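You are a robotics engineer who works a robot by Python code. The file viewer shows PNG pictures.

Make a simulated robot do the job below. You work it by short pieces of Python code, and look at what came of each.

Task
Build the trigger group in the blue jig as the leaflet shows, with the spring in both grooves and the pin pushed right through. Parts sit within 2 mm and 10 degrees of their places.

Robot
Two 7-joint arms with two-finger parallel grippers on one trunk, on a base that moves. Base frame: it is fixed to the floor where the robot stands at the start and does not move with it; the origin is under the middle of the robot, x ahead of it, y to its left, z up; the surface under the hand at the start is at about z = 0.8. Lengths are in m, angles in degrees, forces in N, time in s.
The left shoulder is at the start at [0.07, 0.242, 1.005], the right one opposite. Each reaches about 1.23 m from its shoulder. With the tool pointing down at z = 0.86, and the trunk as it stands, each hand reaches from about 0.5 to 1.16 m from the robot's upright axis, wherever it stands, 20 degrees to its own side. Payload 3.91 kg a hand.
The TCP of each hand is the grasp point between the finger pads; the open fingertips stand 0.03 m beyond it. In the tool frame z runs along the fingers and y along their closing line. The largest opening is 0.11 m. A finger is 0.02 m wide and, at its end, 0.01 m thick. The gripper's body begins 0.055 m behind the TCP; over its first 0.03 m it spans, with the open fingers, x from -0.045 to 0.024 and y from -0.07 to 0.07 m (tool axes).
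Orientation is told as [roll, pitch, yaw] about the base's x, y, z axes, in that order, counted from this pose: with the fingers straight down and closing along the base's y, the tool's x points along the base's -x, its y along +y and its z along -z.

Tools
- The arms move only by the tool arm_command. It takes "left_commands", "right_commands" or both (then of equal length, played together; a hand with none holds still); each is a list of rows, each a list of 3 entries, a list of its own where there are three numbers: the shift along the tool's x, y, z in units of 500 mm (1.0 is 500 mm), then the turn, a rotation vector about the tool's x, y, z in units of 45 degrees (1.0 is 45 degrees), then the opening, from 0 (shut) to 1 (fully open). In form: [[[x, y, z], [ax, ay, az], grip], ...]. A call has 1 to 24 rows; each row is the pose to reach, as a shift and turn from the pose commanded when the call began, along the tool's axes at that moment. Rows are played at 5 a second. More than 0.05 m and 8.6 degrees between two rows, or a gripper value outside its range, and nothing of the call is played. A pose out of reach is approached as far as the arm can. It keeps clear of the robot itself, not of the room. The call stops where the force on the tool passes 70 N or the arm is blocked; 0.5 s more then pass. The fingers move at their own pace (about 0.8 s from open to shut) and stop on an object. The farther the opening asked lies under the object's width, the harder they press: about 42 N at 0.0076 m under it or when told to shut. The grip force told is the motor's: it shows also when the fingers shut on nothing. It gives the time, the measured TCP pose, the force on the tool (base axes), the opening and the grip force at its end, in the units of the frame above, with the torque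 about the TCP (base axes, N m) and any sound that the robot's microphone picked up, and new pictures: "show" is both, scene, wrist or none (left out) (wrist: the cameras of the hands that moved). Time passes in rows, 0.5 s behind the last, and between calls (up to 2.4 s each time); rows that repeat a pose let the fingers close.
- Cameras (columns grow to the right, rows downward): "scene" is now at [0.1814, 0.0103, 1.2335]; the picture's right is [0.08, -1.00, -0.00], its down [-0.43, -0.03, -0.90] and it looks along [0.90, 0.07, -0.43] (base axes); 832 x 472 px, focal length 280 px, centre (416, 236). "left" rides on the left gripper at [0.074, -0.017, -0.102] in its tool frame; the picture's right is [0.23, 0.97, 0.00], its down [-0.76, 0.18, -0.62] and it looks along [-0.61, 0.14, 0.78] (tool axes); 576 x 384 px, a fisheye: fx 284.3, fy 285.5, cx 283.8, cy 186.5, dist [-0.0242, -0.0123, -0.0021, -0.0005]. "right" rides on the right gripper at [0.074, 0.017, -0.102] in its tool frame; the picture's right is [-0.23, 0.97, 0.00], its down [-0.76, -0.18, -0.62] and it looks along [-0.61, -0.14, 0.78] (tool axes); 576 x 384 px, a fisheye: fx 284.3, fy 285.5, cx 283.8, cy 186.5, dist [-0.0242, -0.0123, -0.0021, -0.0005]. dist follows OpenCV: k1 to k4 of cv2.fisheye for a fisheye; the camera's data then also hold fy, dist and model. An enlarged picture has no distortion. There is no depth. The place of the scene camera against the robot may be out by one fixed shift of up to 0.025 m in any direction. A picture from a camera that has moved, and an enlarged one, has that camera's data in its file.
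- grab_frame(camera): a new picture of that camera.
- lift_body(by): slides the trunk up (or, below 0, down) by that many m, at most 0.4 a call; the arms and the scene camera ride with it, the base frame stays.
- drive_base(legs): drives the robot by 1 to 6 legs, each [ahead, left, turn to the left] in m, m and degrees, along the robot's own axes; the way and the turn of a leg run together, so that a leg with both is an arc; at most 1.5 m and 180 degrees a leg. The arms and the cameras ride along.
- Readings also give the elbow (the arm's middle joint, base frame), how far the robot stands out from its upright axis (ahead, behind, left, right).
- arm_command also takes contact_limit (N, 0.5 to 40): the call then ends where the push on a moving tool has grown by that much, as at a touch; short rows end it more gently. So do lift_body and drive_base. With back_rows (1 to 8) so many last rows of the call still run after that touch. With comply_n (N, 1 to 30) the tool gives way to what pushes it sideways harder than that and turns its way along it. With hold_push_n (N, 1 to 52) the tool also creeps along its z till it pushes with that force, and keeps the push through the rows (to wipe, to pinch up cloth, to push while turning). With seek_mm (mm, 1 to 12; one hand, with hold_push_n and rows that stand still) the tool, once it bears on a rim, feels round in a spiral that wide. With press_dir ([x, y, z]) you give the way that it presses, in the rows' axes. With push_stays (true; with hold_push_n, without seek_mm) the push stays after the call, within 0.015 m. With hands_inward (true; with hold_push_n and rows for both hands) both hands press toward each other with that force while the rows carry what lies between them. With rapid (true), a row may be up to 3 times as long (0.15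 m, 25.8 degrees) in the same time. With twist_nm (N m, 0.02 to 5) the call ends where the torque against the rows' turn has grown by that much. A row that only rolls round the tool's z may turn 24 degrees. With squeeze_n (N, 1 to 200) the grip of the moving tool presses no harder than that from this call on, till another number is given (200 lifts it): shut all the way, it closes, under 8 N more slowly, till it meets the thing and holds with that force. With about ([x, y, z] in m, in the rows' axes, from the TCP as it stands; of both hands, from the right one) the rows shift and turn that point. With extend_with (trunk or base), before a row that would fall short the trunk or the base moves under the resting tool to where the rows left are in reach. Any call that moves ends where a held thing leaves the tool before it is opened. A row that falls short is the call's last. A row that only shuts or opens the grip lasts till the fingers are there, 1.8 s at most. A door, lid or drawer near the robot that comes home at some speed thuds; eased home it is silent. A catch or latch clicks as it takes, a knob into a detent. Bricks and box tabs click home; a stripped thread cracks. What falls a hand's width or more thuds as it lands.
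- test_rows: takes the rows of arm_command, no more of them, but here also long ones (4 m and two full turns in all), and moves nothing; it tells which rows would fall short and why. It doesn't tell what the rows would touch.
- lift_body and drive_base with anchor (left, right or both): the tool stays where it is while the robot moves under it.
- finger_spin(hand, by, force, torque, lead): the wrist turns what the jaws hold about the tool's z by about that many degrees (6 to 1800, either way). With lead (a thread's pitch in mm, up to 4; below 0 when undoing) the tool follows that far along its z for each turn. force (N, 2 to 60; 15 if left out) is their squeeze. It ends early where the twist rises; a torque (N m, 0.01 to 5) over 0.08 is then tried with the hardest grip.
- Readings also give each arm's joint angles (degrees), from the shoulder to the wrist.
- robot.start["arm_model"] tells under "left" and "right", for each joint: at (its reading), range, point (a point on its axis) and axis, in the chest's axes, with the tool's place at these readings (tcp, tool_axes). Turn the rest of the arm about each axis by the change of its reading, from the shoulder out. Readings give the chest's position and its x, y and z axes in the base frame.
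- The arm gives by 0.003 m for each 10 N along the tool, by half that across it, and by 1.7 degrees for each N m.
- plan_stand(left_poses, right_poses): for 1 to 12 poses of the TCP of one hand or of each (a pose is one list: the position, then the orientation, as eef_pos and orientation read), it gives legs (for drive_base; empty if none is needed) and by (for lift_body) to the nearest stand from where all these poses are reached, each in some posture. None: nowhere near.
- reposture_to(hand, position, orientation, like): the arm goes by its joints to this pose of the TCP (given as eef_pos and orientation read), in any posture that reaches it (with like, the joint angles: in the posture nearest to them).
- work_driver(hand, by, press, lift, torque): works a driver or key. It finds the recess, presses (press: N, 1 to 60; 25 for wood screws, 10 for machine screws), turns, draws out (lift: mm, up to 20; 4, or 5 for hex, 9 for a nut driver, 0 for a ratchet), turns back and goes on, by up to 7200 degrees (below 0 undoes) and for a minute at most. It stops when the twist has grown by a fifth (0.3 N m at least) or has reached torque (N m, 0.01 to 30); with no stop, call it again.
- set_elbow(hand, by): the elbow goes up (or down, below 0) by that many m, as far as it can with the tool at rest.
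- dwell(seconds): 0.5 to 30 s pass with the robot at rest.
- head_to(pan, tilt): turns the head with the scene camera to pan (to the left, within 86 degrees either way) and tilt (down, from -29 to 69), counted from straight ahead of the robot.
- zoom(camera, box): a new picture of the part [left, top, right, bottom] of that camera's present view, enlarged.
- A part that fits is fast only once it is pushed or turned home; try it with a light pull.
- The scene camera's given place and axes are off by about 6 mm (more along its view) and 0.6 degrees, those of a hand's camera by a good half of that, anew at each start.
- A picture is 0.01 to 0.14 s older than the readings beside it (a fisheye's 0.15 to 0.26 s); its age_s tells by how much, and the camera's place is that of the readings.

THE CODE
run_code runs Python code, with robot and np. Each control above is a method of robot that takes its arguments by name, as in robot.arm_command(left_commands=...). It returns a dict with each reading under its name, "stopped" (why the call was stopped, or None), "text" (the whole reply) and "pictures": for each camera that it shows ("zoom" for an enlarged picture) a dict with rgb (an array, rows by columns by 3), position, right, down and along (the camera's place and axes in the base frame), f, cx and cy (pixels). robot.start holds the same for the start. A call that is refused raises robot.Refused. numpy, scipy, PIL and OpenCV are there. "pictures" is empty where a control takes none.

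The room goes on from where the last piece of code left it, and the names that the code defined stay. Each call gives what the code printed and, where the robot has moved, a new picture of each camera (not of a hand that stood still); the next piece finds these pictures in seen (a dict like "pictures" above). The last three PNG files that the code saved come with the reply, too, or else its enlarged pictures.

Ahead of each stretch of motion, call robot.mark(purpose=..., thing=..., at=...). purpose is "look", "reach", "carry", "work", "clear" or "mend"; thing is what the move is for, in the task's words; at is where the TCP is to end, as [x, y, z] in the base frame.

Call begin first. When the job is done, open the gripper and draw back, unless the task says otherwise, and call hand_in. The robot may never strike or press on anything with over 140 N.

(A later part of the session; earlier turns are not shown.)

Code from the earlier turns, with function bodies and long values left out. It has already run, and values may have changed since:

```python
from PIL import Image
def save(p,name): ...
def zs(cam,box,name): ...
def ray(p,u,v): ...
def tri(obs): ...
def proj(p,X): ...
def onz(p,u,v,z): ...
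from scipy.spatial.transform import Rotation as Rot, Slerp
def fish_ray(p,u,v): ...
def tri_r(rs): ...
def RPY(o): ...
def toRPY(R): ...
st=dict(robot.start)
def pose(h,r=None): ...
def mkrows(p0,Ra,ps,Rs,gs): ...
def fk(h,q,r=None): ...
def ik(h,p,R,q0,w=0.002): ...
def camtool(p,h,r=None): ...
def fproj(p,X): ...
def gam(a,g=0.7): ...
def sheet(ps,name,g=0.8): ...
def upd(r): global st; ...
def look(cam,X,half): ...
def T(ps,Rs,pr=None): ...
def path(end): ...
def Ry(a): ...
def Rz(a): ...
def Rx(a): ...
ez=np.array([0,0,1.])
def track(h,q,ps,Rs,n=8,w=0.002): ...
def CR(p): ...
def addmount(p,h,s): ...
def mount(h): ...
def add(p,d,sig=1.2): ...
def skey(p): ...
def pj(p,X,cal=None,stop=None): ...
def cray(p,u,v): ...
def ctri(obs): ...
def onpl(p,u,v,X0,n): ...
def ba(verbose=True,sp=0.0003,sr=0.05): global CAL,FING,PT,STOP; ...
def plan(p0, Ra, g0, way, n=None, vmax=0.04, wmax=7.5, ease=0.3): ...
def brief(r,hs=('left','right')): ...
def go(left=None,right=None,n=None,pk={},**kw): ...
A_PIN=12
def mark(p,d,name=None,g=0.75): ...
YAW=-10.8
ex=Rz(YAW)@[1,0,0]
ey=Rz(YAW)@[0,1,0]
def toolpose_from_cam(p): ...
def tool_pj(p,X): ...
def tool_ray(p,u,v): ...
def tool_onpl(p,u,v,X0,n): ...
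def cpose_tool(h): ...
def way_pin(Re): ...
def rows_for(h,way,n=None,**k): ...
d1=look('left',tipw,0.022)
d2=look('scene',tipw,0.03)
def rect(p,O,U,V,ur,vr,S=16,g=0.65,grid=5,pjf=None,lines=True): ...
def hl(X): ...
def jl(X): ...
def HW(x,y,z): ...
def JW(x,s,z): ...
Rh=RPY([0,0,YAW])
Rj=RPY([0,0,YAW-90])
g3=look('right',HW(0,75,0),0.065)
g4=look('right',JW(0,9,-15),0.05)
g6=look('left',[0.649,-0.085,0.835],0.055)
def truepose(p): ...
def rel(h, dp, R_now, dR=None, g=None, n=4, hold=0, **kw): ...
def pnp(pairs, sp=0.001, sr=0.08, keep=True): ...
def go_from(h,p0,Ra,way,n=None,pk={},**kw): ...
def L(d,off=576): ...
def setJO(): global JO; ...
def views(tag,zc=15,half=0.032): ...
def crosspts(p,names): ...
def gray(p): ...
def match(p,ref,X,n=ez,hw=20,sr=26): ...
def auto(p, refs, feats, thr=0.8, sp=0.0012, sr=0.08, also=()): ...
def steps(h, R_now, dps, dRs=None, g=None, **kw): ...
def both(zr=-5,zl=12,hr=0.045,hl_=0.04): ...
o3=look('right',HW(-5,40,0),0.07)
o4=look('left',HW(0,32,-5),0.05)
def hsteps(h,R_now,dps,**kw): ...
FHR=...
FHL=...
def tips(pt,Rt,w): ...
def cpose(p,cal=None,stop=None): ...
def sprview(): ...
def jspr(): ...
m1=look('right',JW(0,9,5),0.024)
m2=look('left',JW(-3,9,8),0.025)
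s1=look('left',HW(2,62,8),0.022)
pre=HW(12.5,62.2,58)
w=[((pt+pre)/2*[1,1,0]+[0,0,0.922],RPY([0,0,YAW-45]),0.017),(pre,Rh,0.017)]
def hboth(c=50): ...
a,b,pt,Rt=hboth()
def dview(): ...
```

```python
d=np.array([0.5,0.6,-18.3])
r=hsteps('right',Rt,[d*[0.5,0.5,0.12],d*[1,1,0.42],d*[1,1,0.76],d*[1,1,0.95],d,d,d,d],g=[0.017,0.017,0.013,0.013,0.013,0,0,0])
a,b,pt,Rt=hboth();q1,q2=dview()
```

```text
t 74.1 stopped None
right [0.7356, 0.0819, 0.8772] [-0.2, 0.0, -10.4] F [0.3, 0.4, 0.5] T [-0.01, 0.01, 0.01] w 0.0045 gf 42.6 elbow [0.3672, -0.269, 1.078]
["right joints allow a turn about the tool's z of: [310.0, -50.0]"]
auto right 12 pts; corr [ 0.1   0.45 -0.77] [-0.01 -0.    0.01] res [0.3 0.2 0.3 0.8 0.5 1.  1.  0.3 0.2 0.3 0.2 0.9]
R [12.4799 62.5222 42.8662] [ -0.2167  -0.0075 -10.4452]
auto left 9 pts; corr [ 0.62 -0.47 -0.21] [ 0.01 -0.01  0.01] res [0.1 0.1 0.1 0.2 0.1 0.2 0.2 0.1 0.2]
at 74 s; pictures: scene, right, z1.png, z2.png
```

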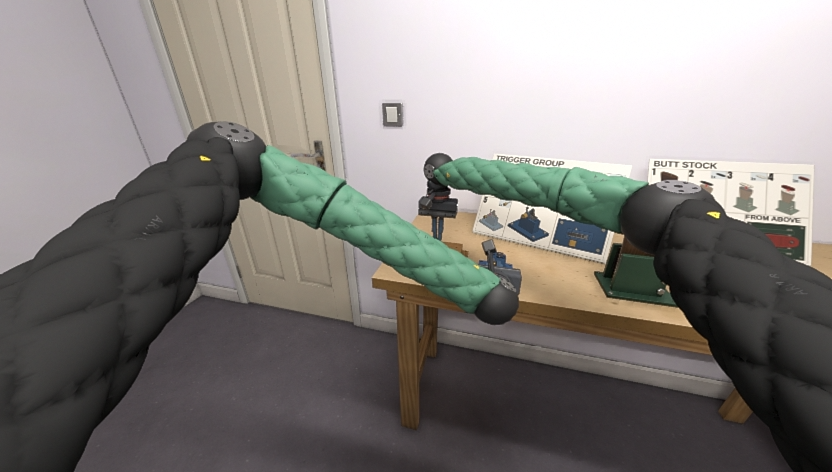

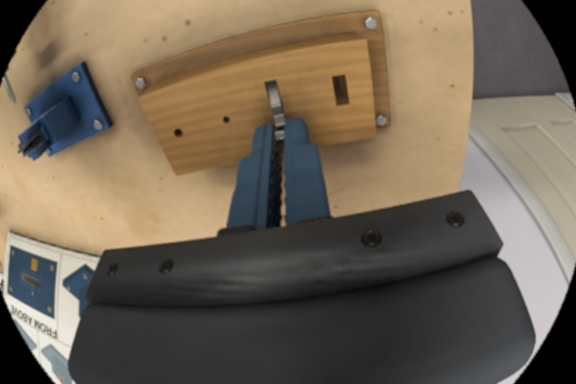

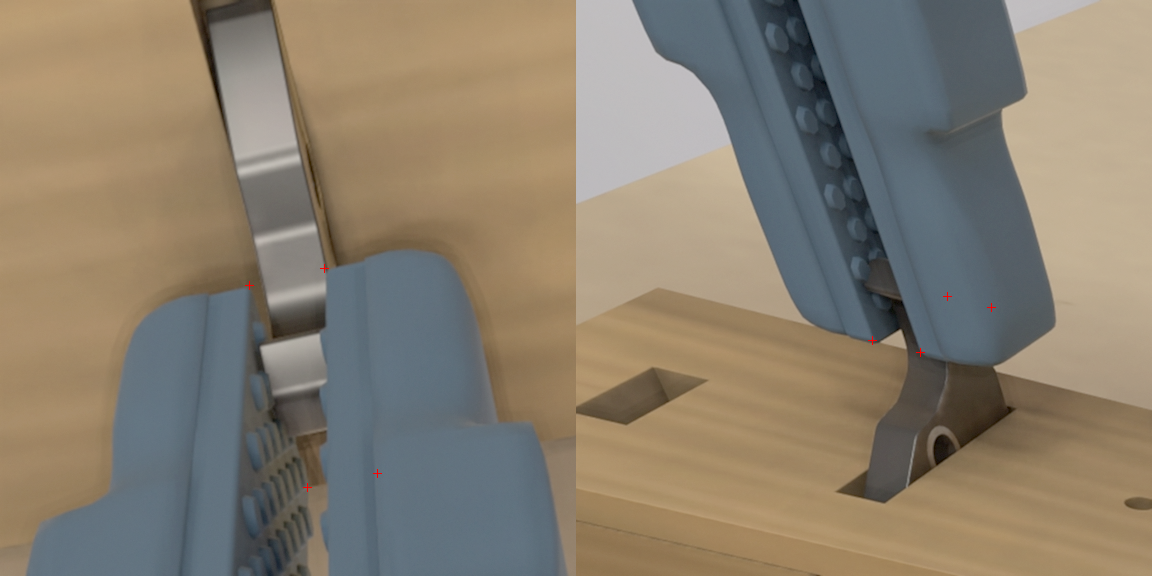

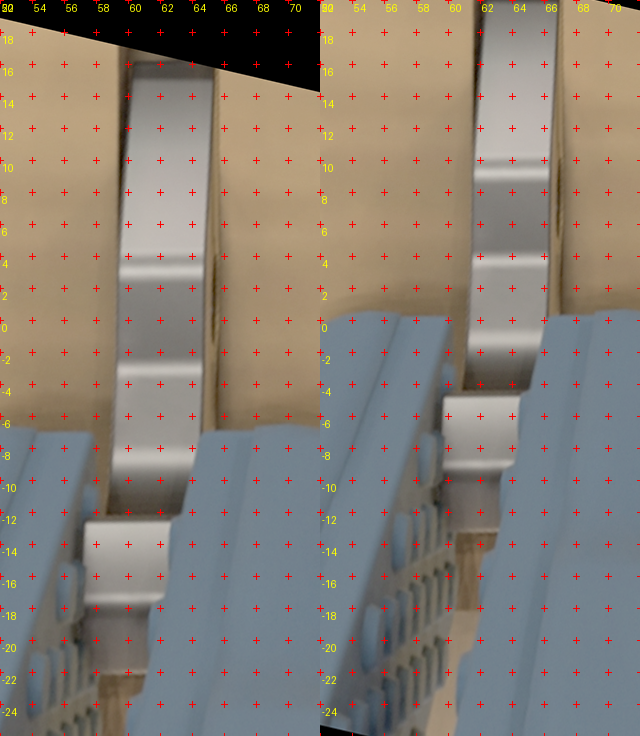

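```python
TP_dis=(pt,Rt)
hov=JW(3.0,11.2,72)
ps1=[pt+np.array([0,0,z]) for z in (0.002,0.008,0.017)]
w=[(np.array([0.705,0.02,0.932]),RPY([0,0,YAW-33]),0),(JW(3.2,6,91),RPY([0,0,YAW-86]),0),(hov,Rj,0)]
ps2,Rs2,gs=plan(ps1[-1],Rt,0,w,n=19,ease=0.25)
ps=ps1+list(ps2[:-1])+[ps2[-1]+[0,0,0.001],ps2[-1]];Rs=[Rt]*3+list(Rs2)+[Rs2[-1]]
for p,R in zip(ps,Rs): print(np.round(jl(p+R@np.array([0.0254,0,0.049])),1),end=' ')
rows=mkrows(pt,Rt,ps,Rs,[0]*len(ps))
t=robot.test_rows(right_commands=rows)['text'];print(t)
robot.mark(purpose='carry',thing='lever (disconnector)',at=list(map(float,JW(0.2,11.2,53.5))))
if t.startswith('every'):
    r=upd(robot.arm_command(right_commands=rows));brief(r,['right'])
    l1,l2,pt,Rt,pl,Rl=both()
    def jdis(zc=20):
        m1=look('right',JW(0,2,zc),0.02);m2=look('left',JW(0,4,zc),0.024)
        Xh=pt+Rt@np.array([0.0116,0,0.0434]);print('lever hole',jl(Xh))
        sheet([m1,m2],'z1.png',0.6)
        sheet([rect(m2,JW(jl(Xh)[0]-2.65,0,0),-ey,ez,(-18,26),(zc-16,zc+18),S=20,grid=2,g=0.5)],'z2.png',1)
        return m1,m2
    m1,m2=jdis(24)
```

```text
[ 27.  171.9 -12.9] [ 27.  171.9  -6.9] [ 27.  171.9   2.1] [ 26.4 170.3   3.8] [ 25.3 167.1   7.1] [ 23.5 161.6  12.9] [ 21.1 153.9  20.6] [ 18.5 144.7  28.6] [ 16.1 135.2  34.9] [ 14.  125.5  38.8] [ 11.9 115.4  39.9] [  9.7 104.3  40.4] [ 7.2 92.4 40.8] [ 4.8 80.1 41.2] [ 2.7 67.6 41.5] [ 1.  55.2 41.7] [ 0.  43.3 41.8] [-0.1 32.4 41.9] [ 0.6 23.8 42. ] [ 1.7 18.3 40.8] [ 2.5 15.6 29.5] [ 3.  14.2 24. ] [ 3.  14.2 23. ] every row is in reach
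t 79.8 stopped None
right [0.6524, -0.0882, 0.916] [0.2, 0.1, -100.7] F [-0.5, 0.3, 0.7] T [-0.02, 0.01, 0.01] w 0.0045 gf 42.2 elbow [0.2847, -0.4447, 1.1167]
["right joints allow a turn about the tool's z of: [210.0, -140.0]"]
auto right 10 pts; corr [ 0.78 -0.32  0.53] [ 0.01 -0.02  0.02] res [0.3 0.2 0.3 0.6 0.7 1.  0.2 0.4 0.2 0.1]
R [  1.5    -11.5185  71.6547] [   0.132     0.0927 -100.6657]
auto left 10 pts; corr [ 0.98 -0.32 -0.71] [0.01 0.03 0.  ] res [0.3 0.2 0.1 0.4 0.4 0.4 0.2 0.2 0.6 0. ]
L [-94.6341   0.0789  17.6465] [  0.821   78.2127 169.8458]
lever hole [ 1.5726  0.1519 28.2736]
at 80 s; pictures: scene, right, z1.png, z2.png
```

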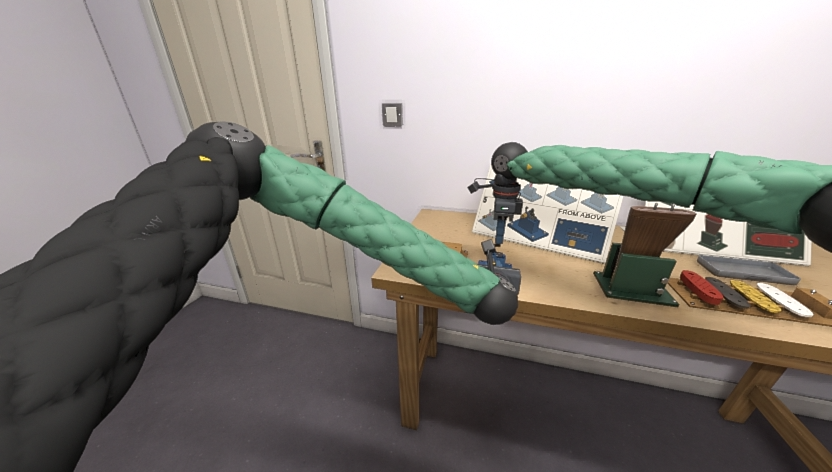

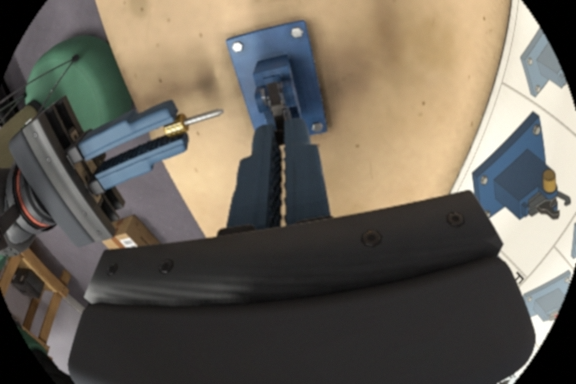

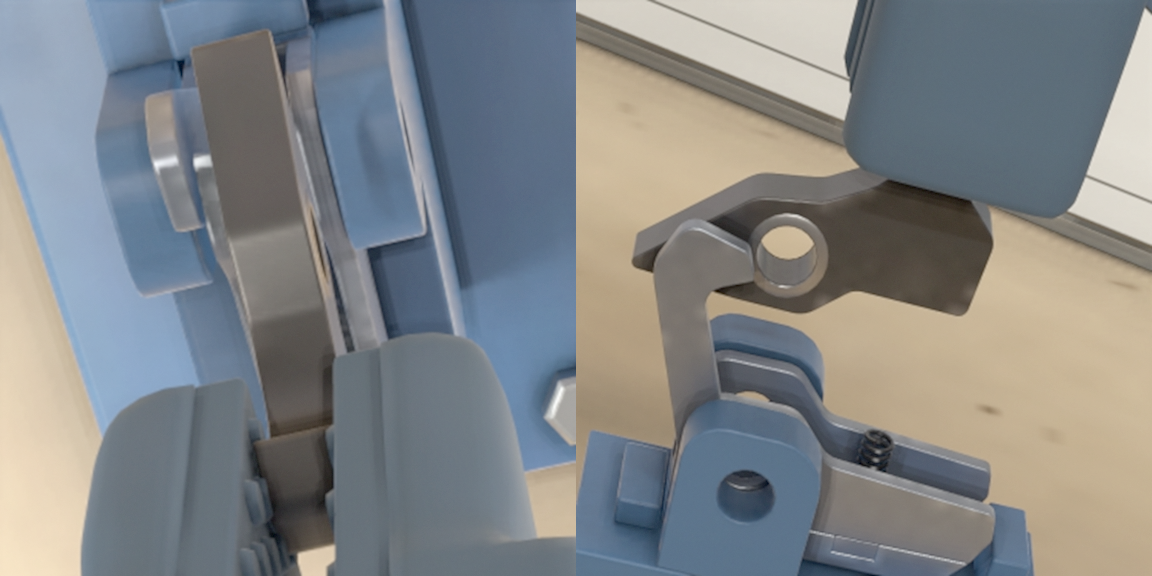

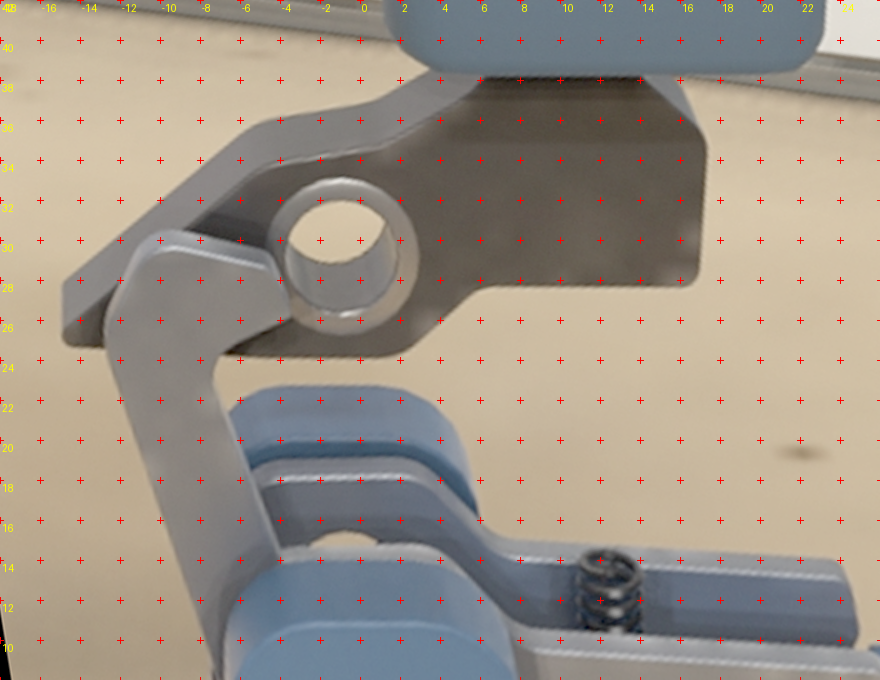

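```python
d=np.array([-1.3,0.3,-6.8])
r=steps('right',Rt,[d*[0.3,0.4,0.2],d*[0.7,0.8,0.55],d*[1,1,0.88],d,d],dRs=[Rz(a) for a in (0.2,0.45,0.6,0.6,0.6)])
l1,l2,pt,Rt,pl,Rl=both();m1,m2=jdis(18)
def lat(m1,zs_): sheet([rect(m1,JW(0,0,z),ex,ey,(-8,8),(-22,18),S=22,g=0.55,grid=2) for z in zs_],'z3.png',1)
zh=jl(pt+Rt@np.array([0.0116,0,0.0434]))[2]+0.9
lat(m1,[15.8,zh-4,zh+4.7])
```

```text
t 80.9 stopped None
right [0.6508, -0.0888, 0.9097] [0.1, 0.1, -100.1] F [0.3, -0.5, -0.9] T [-0.01, 0.04, 0.01] w 0.0045 gf 41.9 elbow [0.2879, -0.445, 1.1147]
["right joints allow a turn about the tool's z of: [210.0, -140.0]"]
auto right 9 pts; corr [-0.37 -1.69  0.1 ] [ 0.06 -0.04  0.01] res [0.7 0.3 1.  0.7 1.8 1.4 0.3 0.4 0.4]
R [  0.0822 -10.6145  65.9369] [  -0.0438    0.1291 -100.1702]
auto left 10 pts; corr [ 1.11 -0.17 -0.83] [0.01 0.03 0.01] res [0.3 0.2 0.2 0.4 0.5 0.3 0.2 0.3 0.7 0.1]
L [-94.7431   0.0486  17.6678] [  0.8176  78.2097 169.8292]
lever hole [-0.0795  1.0822 22.5631]
at 81 s; pictures: scene, right, z1.png, z2.png, z3.png
```

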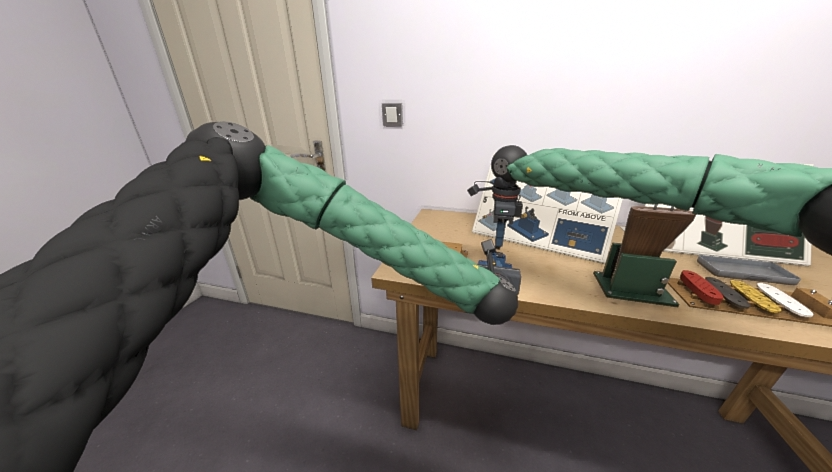

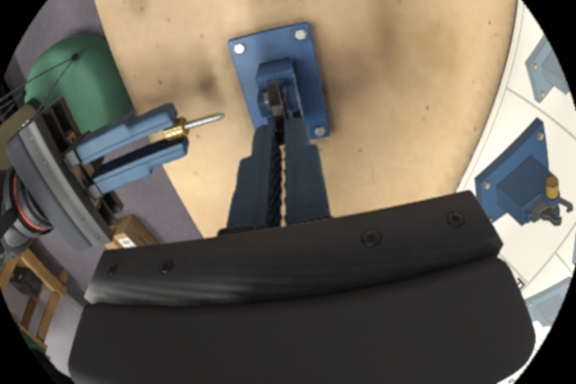

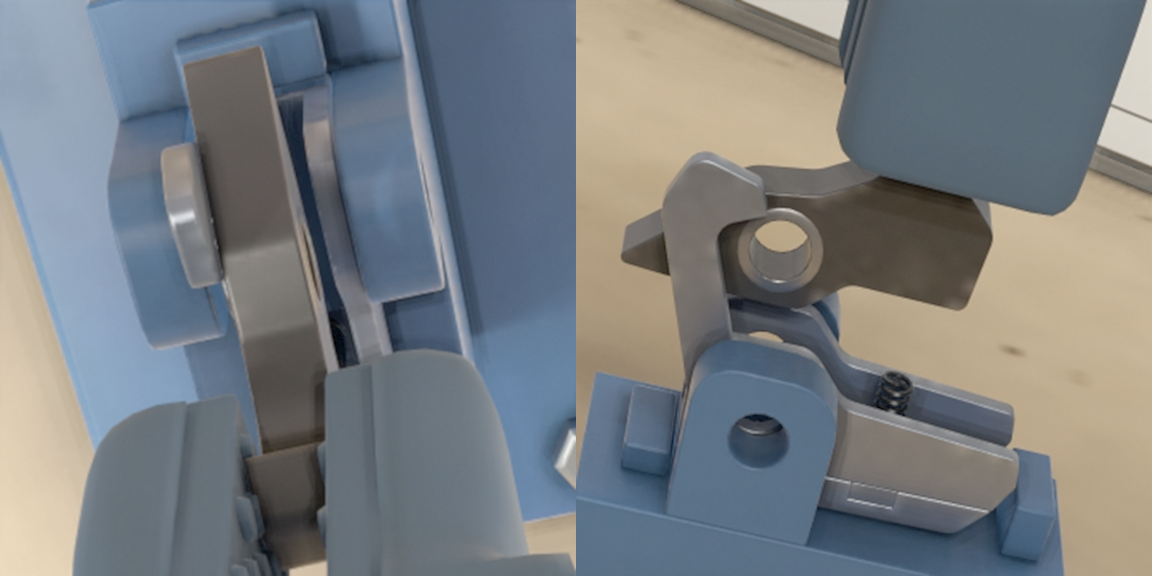

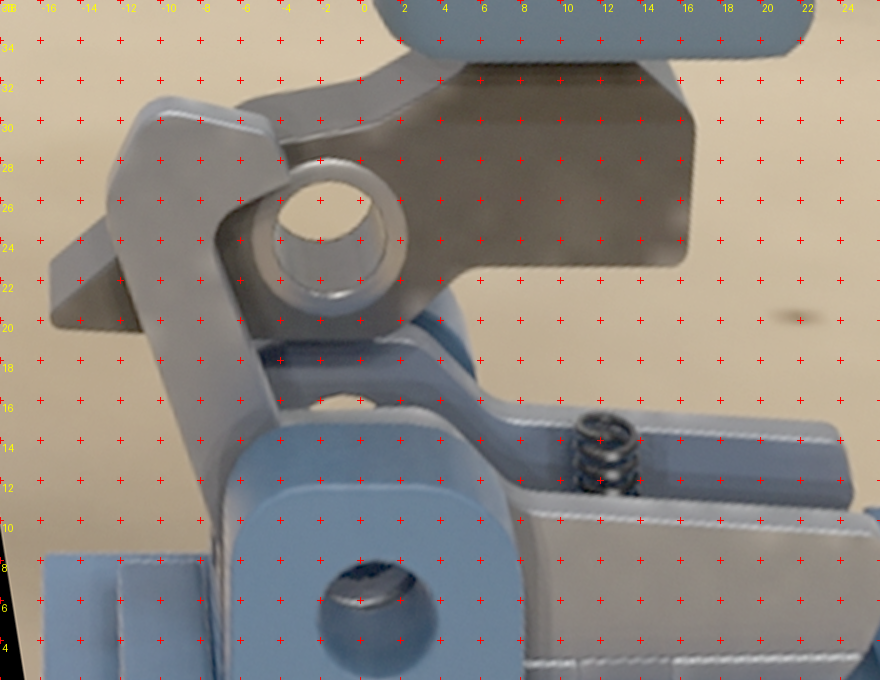

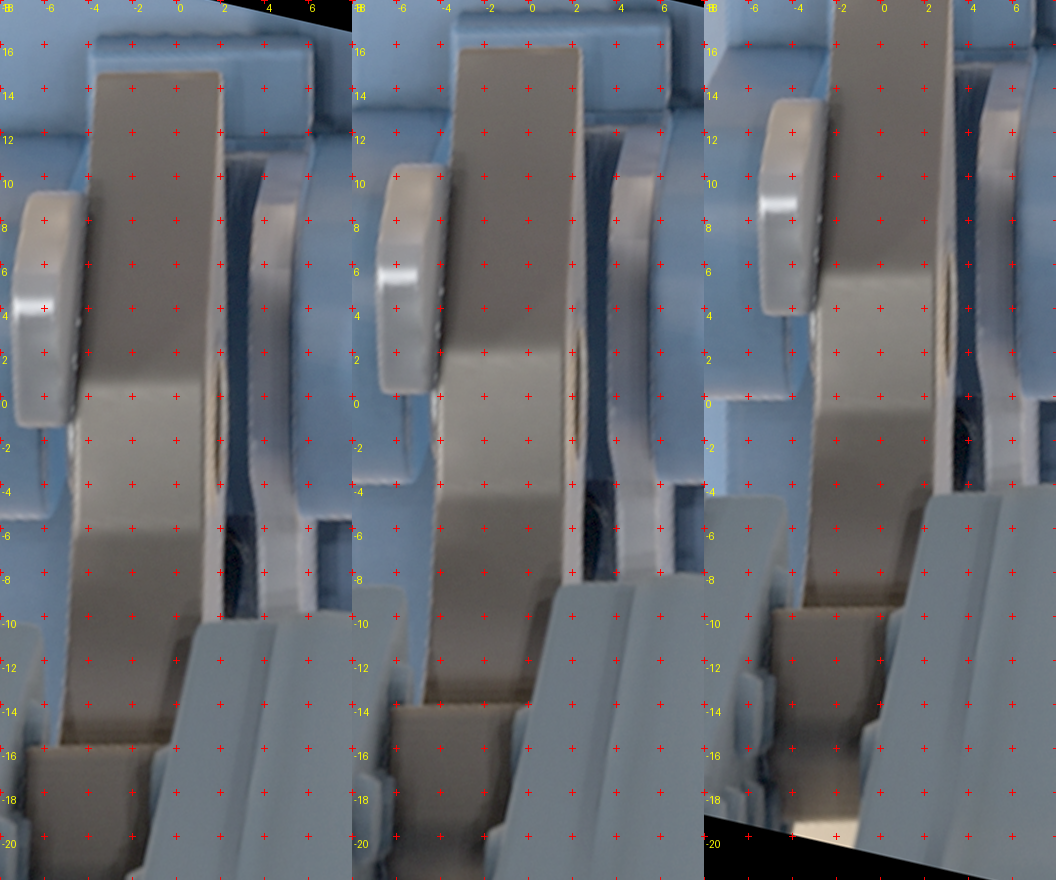

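```python
dps=[(0.45,0.7,-0.3),(0.5,0.9,-1.2)]+[(0.5,0.9,-z) for z in (2.5,3.8,5.1,6.4,7.6,8.5,8.5)]
r=steps('right',Rt,dps,contact_limit=5)
l1,l2,pt,Rt,pl,Rl=both();m1,m2=jdis(14)
zh=jl(pt+Rt@np.array([0.0116,0,0.0434]))[2]+1.3
lat(m1,[15.8,zh-4,zh+4.7])
```

```text
t 82.9 stopped None
right [0.6506, -0.0901, 0.9005] [0.1, 0.1, -100.1] F [1.3, -0.7, 0.5] T [0.03, 0.02, 0.01] w 0.0045 gf 41.9 elbow [0.2899, -0.4448, 1.1137]
["right joints allow a turn about the tool's z of: [210.0, -140.0]"]
auto right 9 pts; corr [-0.6  -0.16 -0.67] [ 0.01 -0.05  0.05] res [0.5 0.3 0.9 0.3 1.8 0.8 0.6 0.5 0.3]
R [  0.4909 -12.2235  57.2019] [   0.015     0.1128 -100.0964]
auto left 10 pts; corr [ 0.98 -0.36 -0.6 ] [0.01 0.02 0.03] res [0.2 0.1 1.7 0.5 0.5 0.4 0.2 0.3 0.7 0.1]
L [-94.5229   0.077   17.586 ] [  0.7067  78.2185 169.7108]
lever hole [ 0.3588 -0.5389 13.8248]
at 83 s; pictures: scene, right, z1.png, z2.png, z3.png
```

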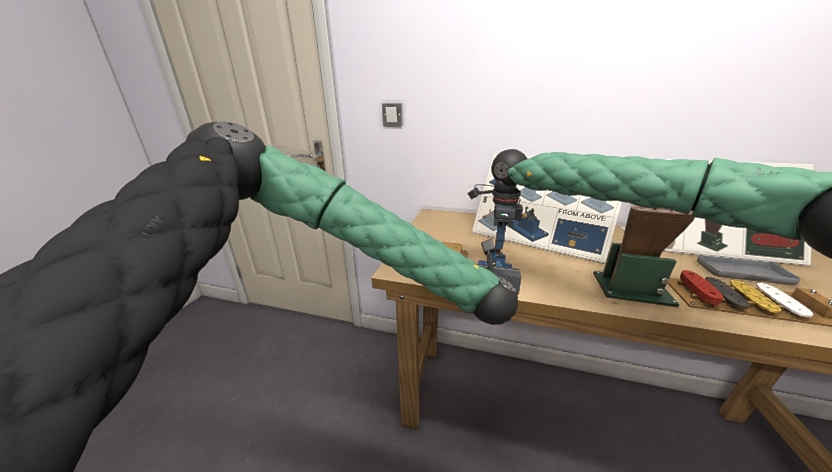

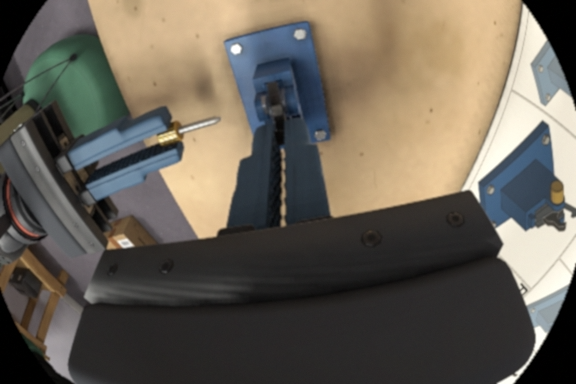

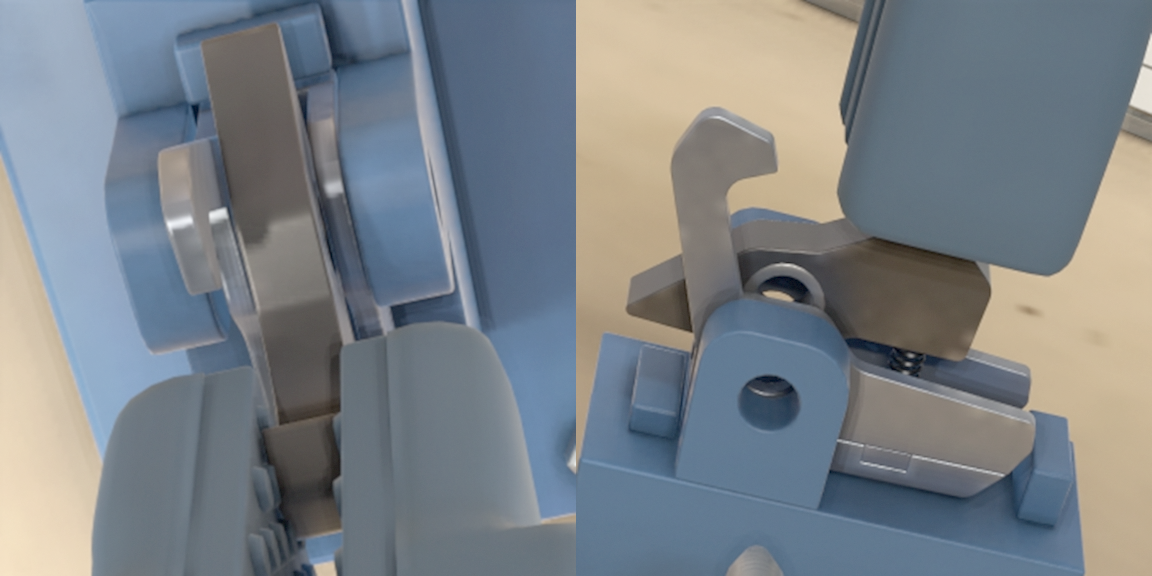

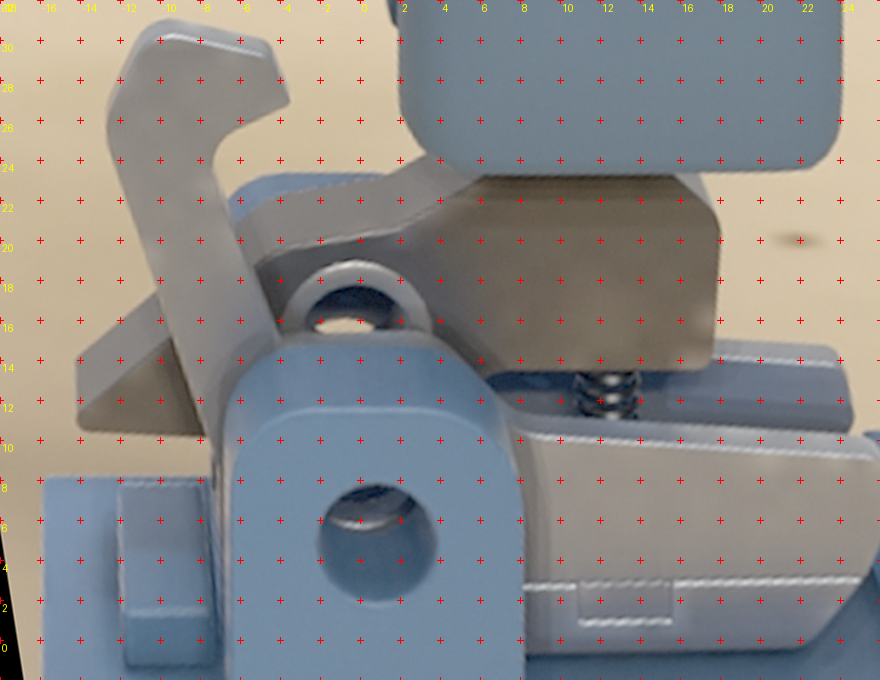

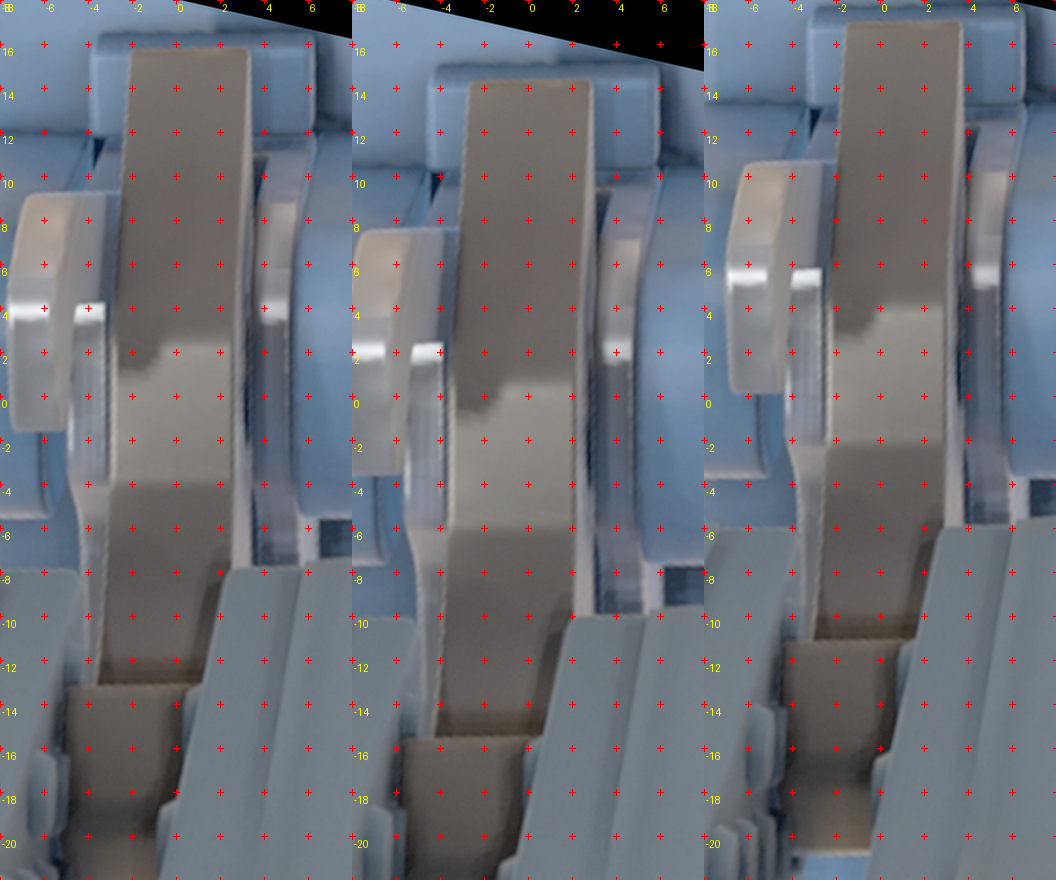

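```python
r0=robot.dwell(seconds=1.5);print('free',r0['right_contact_force'],r0['right_ft_torque'])
r=steps('right',Rt,[(0,-0.2,-0.9),(0,-0.3,-1.9),(0,-0.3,-2.7)]+[(0,-0.3,-2.7)]*6)
l1,l2,pt,Rt,pl,Rl=both();m1,m2=jdis(14)
```

```text
free [0.3, 0.1, -0.5] [0.01, -0.02, -0.03]
t 86.3 stopped None
right [0.651, -0.0898, 0.8972] [0.1, 0.1, -100.1] F [0.1, -0.1, 0.1] T [0.02, 0.02, 0.03] w 0.0045 gf 42.0 elbow [0.2887, -0.4473, 1.1092]
["right joints allow a turn about the tool's z of: [210.0, -140.0]"]
auto right 9 pts; corr [-0.37  0.45 -0.3 ] [-0.   -0.06  0.01] res [0.5 0.2 0.6 1.3 2.  1.  0.5 0.4 0.3]
R [  0.6004 -12.2242  53.2369] [  -0.0087    0.1539 -100.1725]
auto left 8 pts; corr [ 0.98 -0.34 -0.72] [0.01 0.03 0.01] res [0.2 0.2 0.4 0.5 0.2 0.2 0.7 0.3]
L [-94.629    0.0865  17.6556] [  0.7886  78.2106 169.8084]
lever hole [ 0.4654 -0.5084  9.8683]
at 86 s; pictures: scene, right, z1.png, z2.png
```

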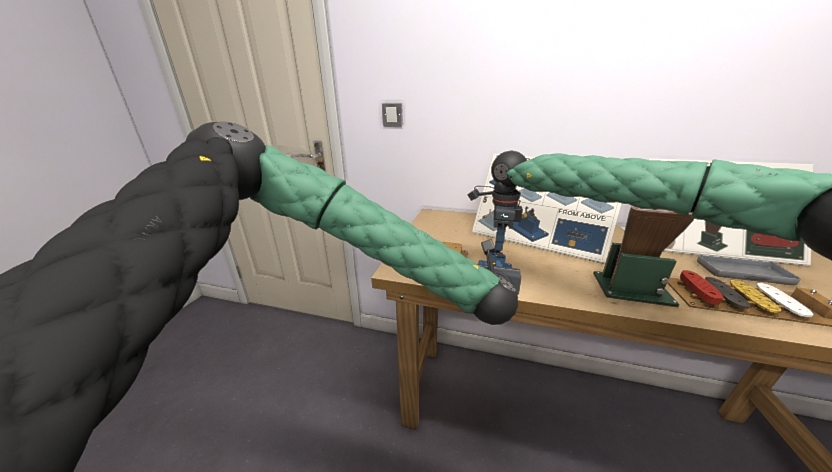

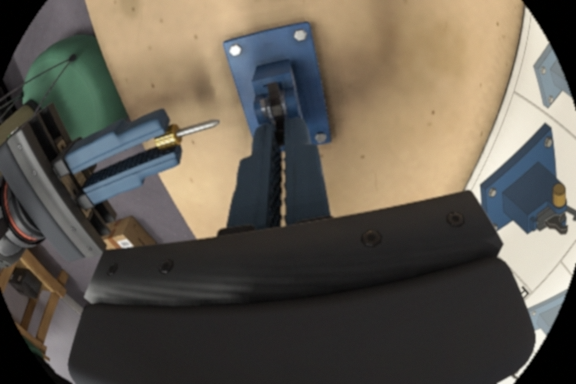

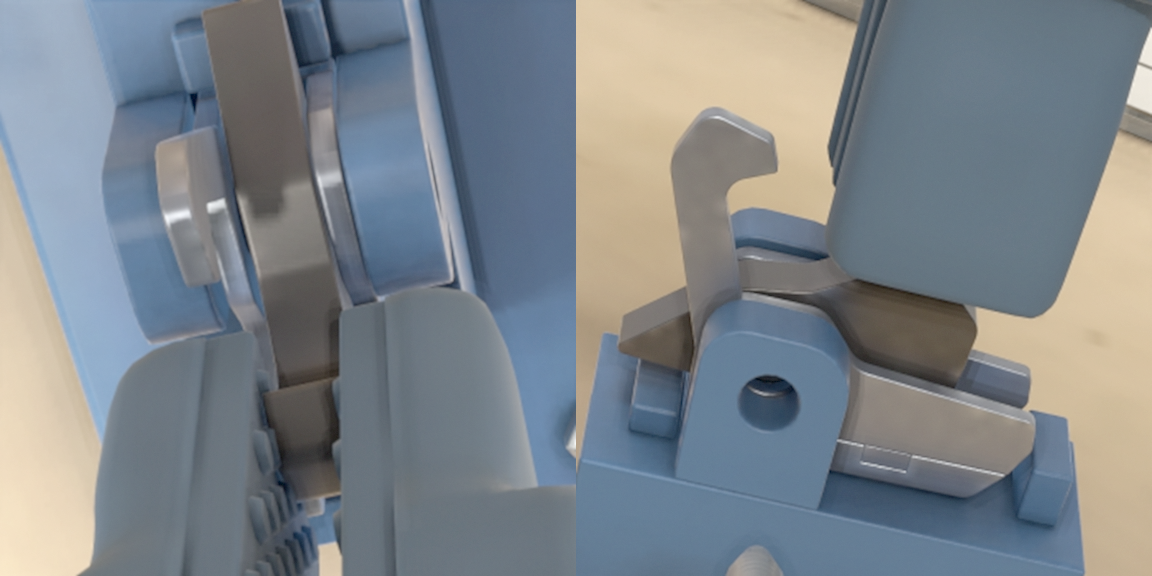

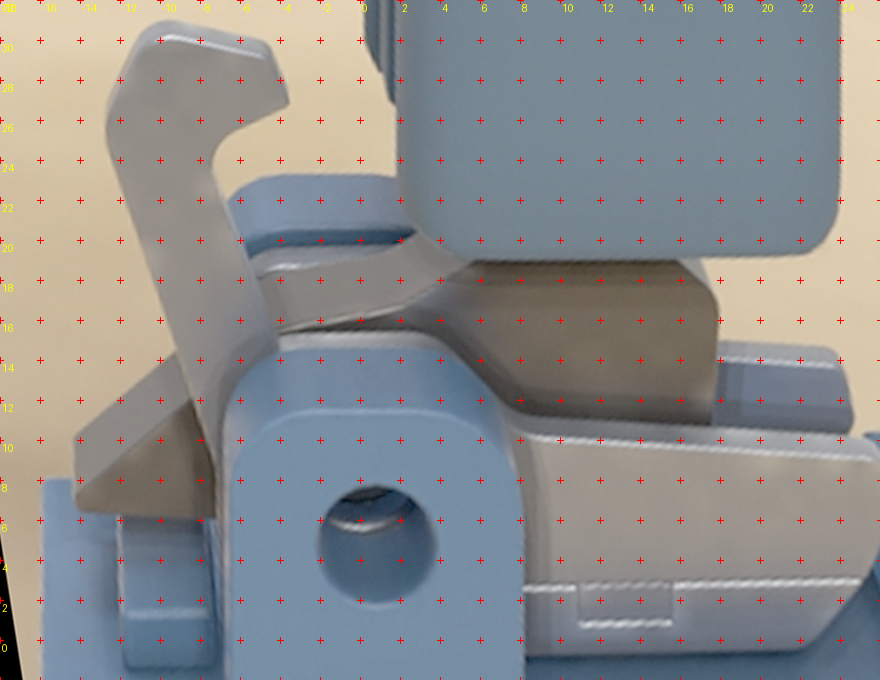

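```python
u1=look('right',JW(-48,0,10),0.025);u2=look('left',JW(-48,0,10),0.02)
print(skey(u1)==skey(l1),skey(u2)==skey(l2))
def pinrect(p,pl,Rl,S=20):
    O=pl+Rl@np.array([0,0,0.03]);U=Rl@np.array([np.sin(np.radians(A_PIN)),0,np.cos(np.radians(A_PIN))]);V=Rl@np.array([np.cos(np.radians(A_PIN)),0,-np.sin(np.radians(A_PIN))])
    return rect(p,O,U,V,(-14,34),(-9,9),S=S,grid=2)
plg,Rlg=truepose(g6);pld,Rld=truepose(d1)
Image.fromarray(np.vstack([pinrect(g4,plg,Rlg),pinrect(u1,pl,Rl),pinrect(d2,pld,Rld)])).save('z1.png')
O=pl+Rl@np.array([0,0,0.03]);U=Rl@np.array([np.sin(np.radians(A_PIN)),0,np.cos(np.radians(A_PIN))])
print('O',jl(O),'U',U@ex,U@ey,U@ez,'ytool',Rl[:,1]@ex,Rl[:,1]@ez)
Image.fromarray(np.vstack([rect(u2,O,U,-Rl[:,1],(-14,34),(-9,9),S=20,grid=2),rect(u1,O,U,-Rl[:,1],(-14,34),(-9,9),S=20,grid=2)])).save('z2.png')
sheet([u1,u2],'z3.png')
```

```text
True True
O [-65.2619  -0.0146  11.5267] U 0.9999891309864366 -0.0028443265900001064 0.0036942814240813362 ytool -0.002854723023941107 0.0028119788457139122
at 86 s; pictures: z1.png, z2.png, z3.png
```

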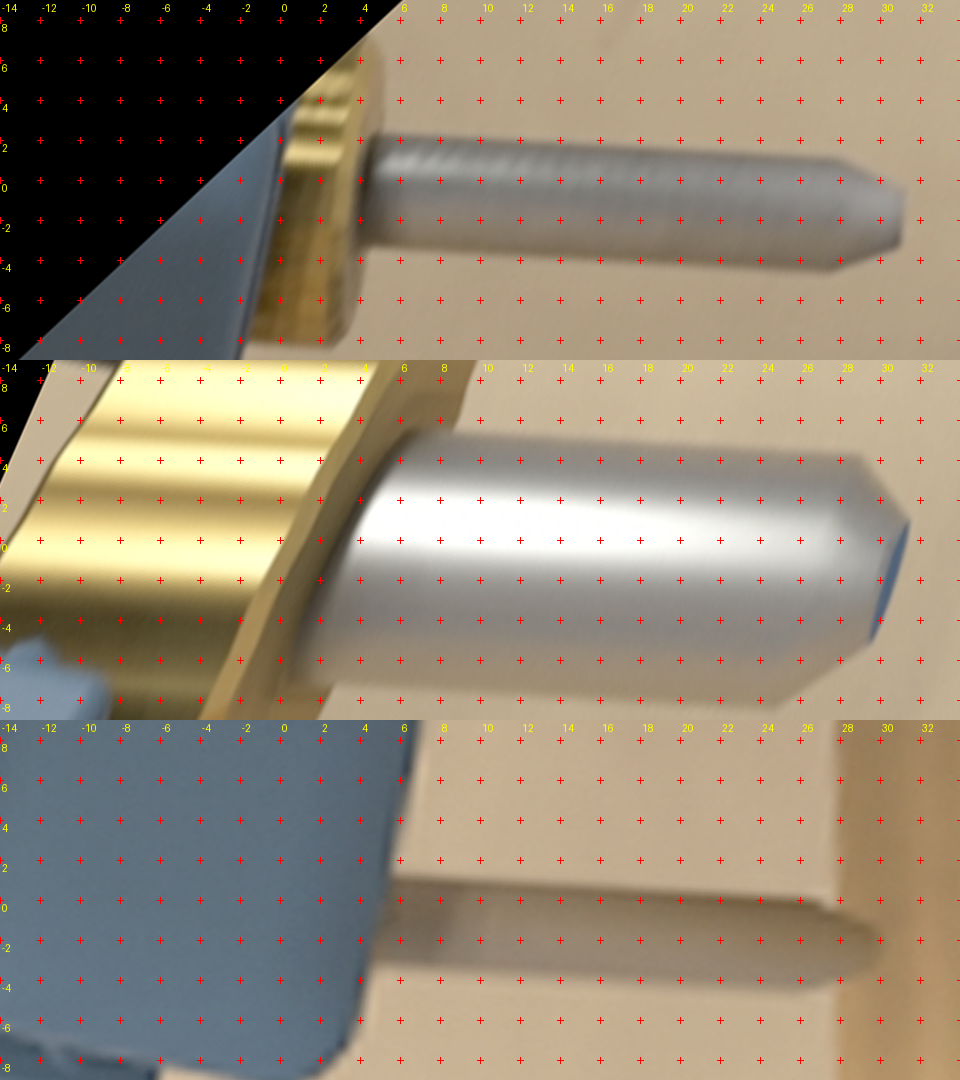

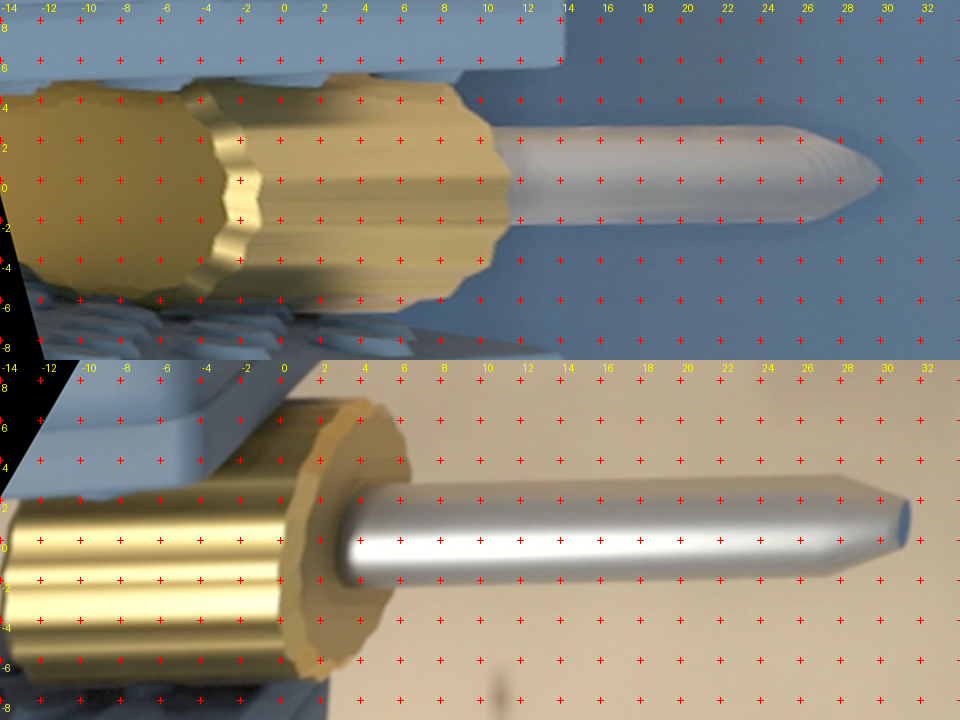

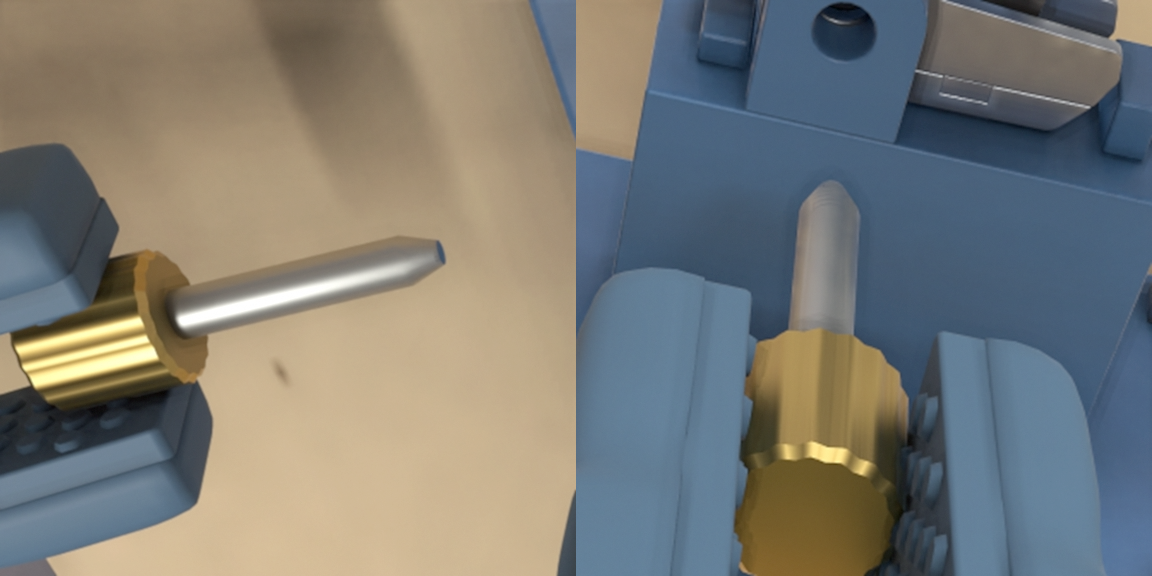

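```python
aa=np.radians(A_PIN)
Ut=np.array([np.sin(aa),0,np.cos(aa)]);Vt=np.array([np.cos(aa),0,-np.sin(aa)])
PIN_TIP=np.array([0,0,0.03])+Ut*0.0306-Vt*0.0020
PIN_DIR=Ut*np.cos(np.radians(3.3))-Vt*np.sin(np.radians(3.3))
def align(Rl):
    d=Rl@PIN_DIR;ax=np.cross(d,ex);return Rot.from_rotvec(ax/np.linalg.norm(ax)*np.arcsin(np.linalg.norm(ax))).as_matrix()@Rl
Rn=align(Rl)
print('tip now',jl(pl+Rl@PIN_TIP),'turn',Rot.from_matrix(Rn@Rl.T).as_rotvec(degrees=True))
Tn=JW(-14,0,10.4)-Rn@PIN_TIP
xs=[-14,-8,-2,3,6,9,12,15]
print(robot.test_rows(left_commands=mkrows(pl,Rl,[JW(x,0,10.4)-Rn@PIN_TIP for x in xs],[Rn]*len(xs),[0]*len(xs)))['text'])
ps,Rs,gs=plan(pl,Rl,0,[(Tn,Rn,0)],n=6);ps=list(ps)+[Tn];Rs=list(Rs)+[Rn]
rr=mkrows(np.zeros(3),Rt,[np.array([0,0,-0.0007])*f for f in (0.3,0.6,1,1,1,1,1)],[Rt]*7,[0]*7)
robot.mark(purpose='carry',thing='pin',at=list(map(float,Tn)))
r=upd(robot.arm_command(left_commands=mkrows(pl,Rl,ps,Rs,[0]*7),right_commands=rr));brief(r)
l1,l2,pt,Rt,pl,Rl=both()
def pinview():
    tip=pl+Rl@PIN_TIP;d=Rl@PIN_DIR;print('tip',jl(tip),'yaw,pitch',np.degrees(d@ey),np.degrees(d@ez),'lever hole',jl(pt+Rt@np.array([0.0116,0,0.0434])))
    v1=look('right',JW(-8,0,10),0.022);v2=look('left',JW(-10,0,11),0.016)
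    sheet([mark(v1,{'_t':tip},g=0.6),mark(v2,{'_t':tip},g=0.6)],'z1.png',1)
    Image.fromarray(np.vstack([rect(v1,JW(0,0,10.4),ex,ey,(-30,20),(-9,9),S=20,grid=2),rect(v2,JW(0,0,10.4),ex,ey,(-30,20),(-9,9),S=20,grid=2)])).save('z2.png')
    return v1,v2
v1,v2=pinview()
```

```text
tip now [-34.6549  -0.1072   9.6398] turn [-0.5787 -3.0336  0.1721]
every row is in reach
t 88.4 stopped None
left [0.577, -0.0658, 0.8591] [-0.1, 81.4, 168.9] F [0.4, -0.3, -0.2] T [-0.01, -0.03, -0.01] w 0.0113 gf 41.7 elbow [0.3534, 0.4027, 1.1475]
right [0.6514, -0.0898, 0.8968] [0.1, 0.1, -100.1] F [-0.4, 0.1, 1.8] T [-0.02, -0.01, 0.01] w 0.0045 gf 41.6 elbow [0.2891, -0.4506, 1.1081]
["left joints allow a turn about the tool's z of: [140.0, -280.0]", "right joints allow a turn about the tool's z of: [210.0, -140.0]"]
auto right 9 pts; corr [-0.47  0.53 -0.2 ] [ 0.   -0.05  0.01] res [0.6 0.1 0.4 2.5 1.1 0.6 0.4 0.4 0.2]
R [  0.947  -12.1333  52.8158] [  -0.0094    0.1505 -100.1686]
auto left 5 pts; corr [ 0.84  1.27 -0.53] [-0.    0.01 -0.01] res [0.2 8.4 0.4 0.5 0.1]
L [-75.2809  -1.184   16.225 ] [ -0.028   81.3512 169.062 ]
tip [-14.9575  -1.2999  11.5059] yaw,pitch -0.11036937166025172 0.05123912059757959 lever hole [ 0.8108 -0.4201  9.4464]
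at 88 s; pictures: scene, left, z1.png, z2.png
```

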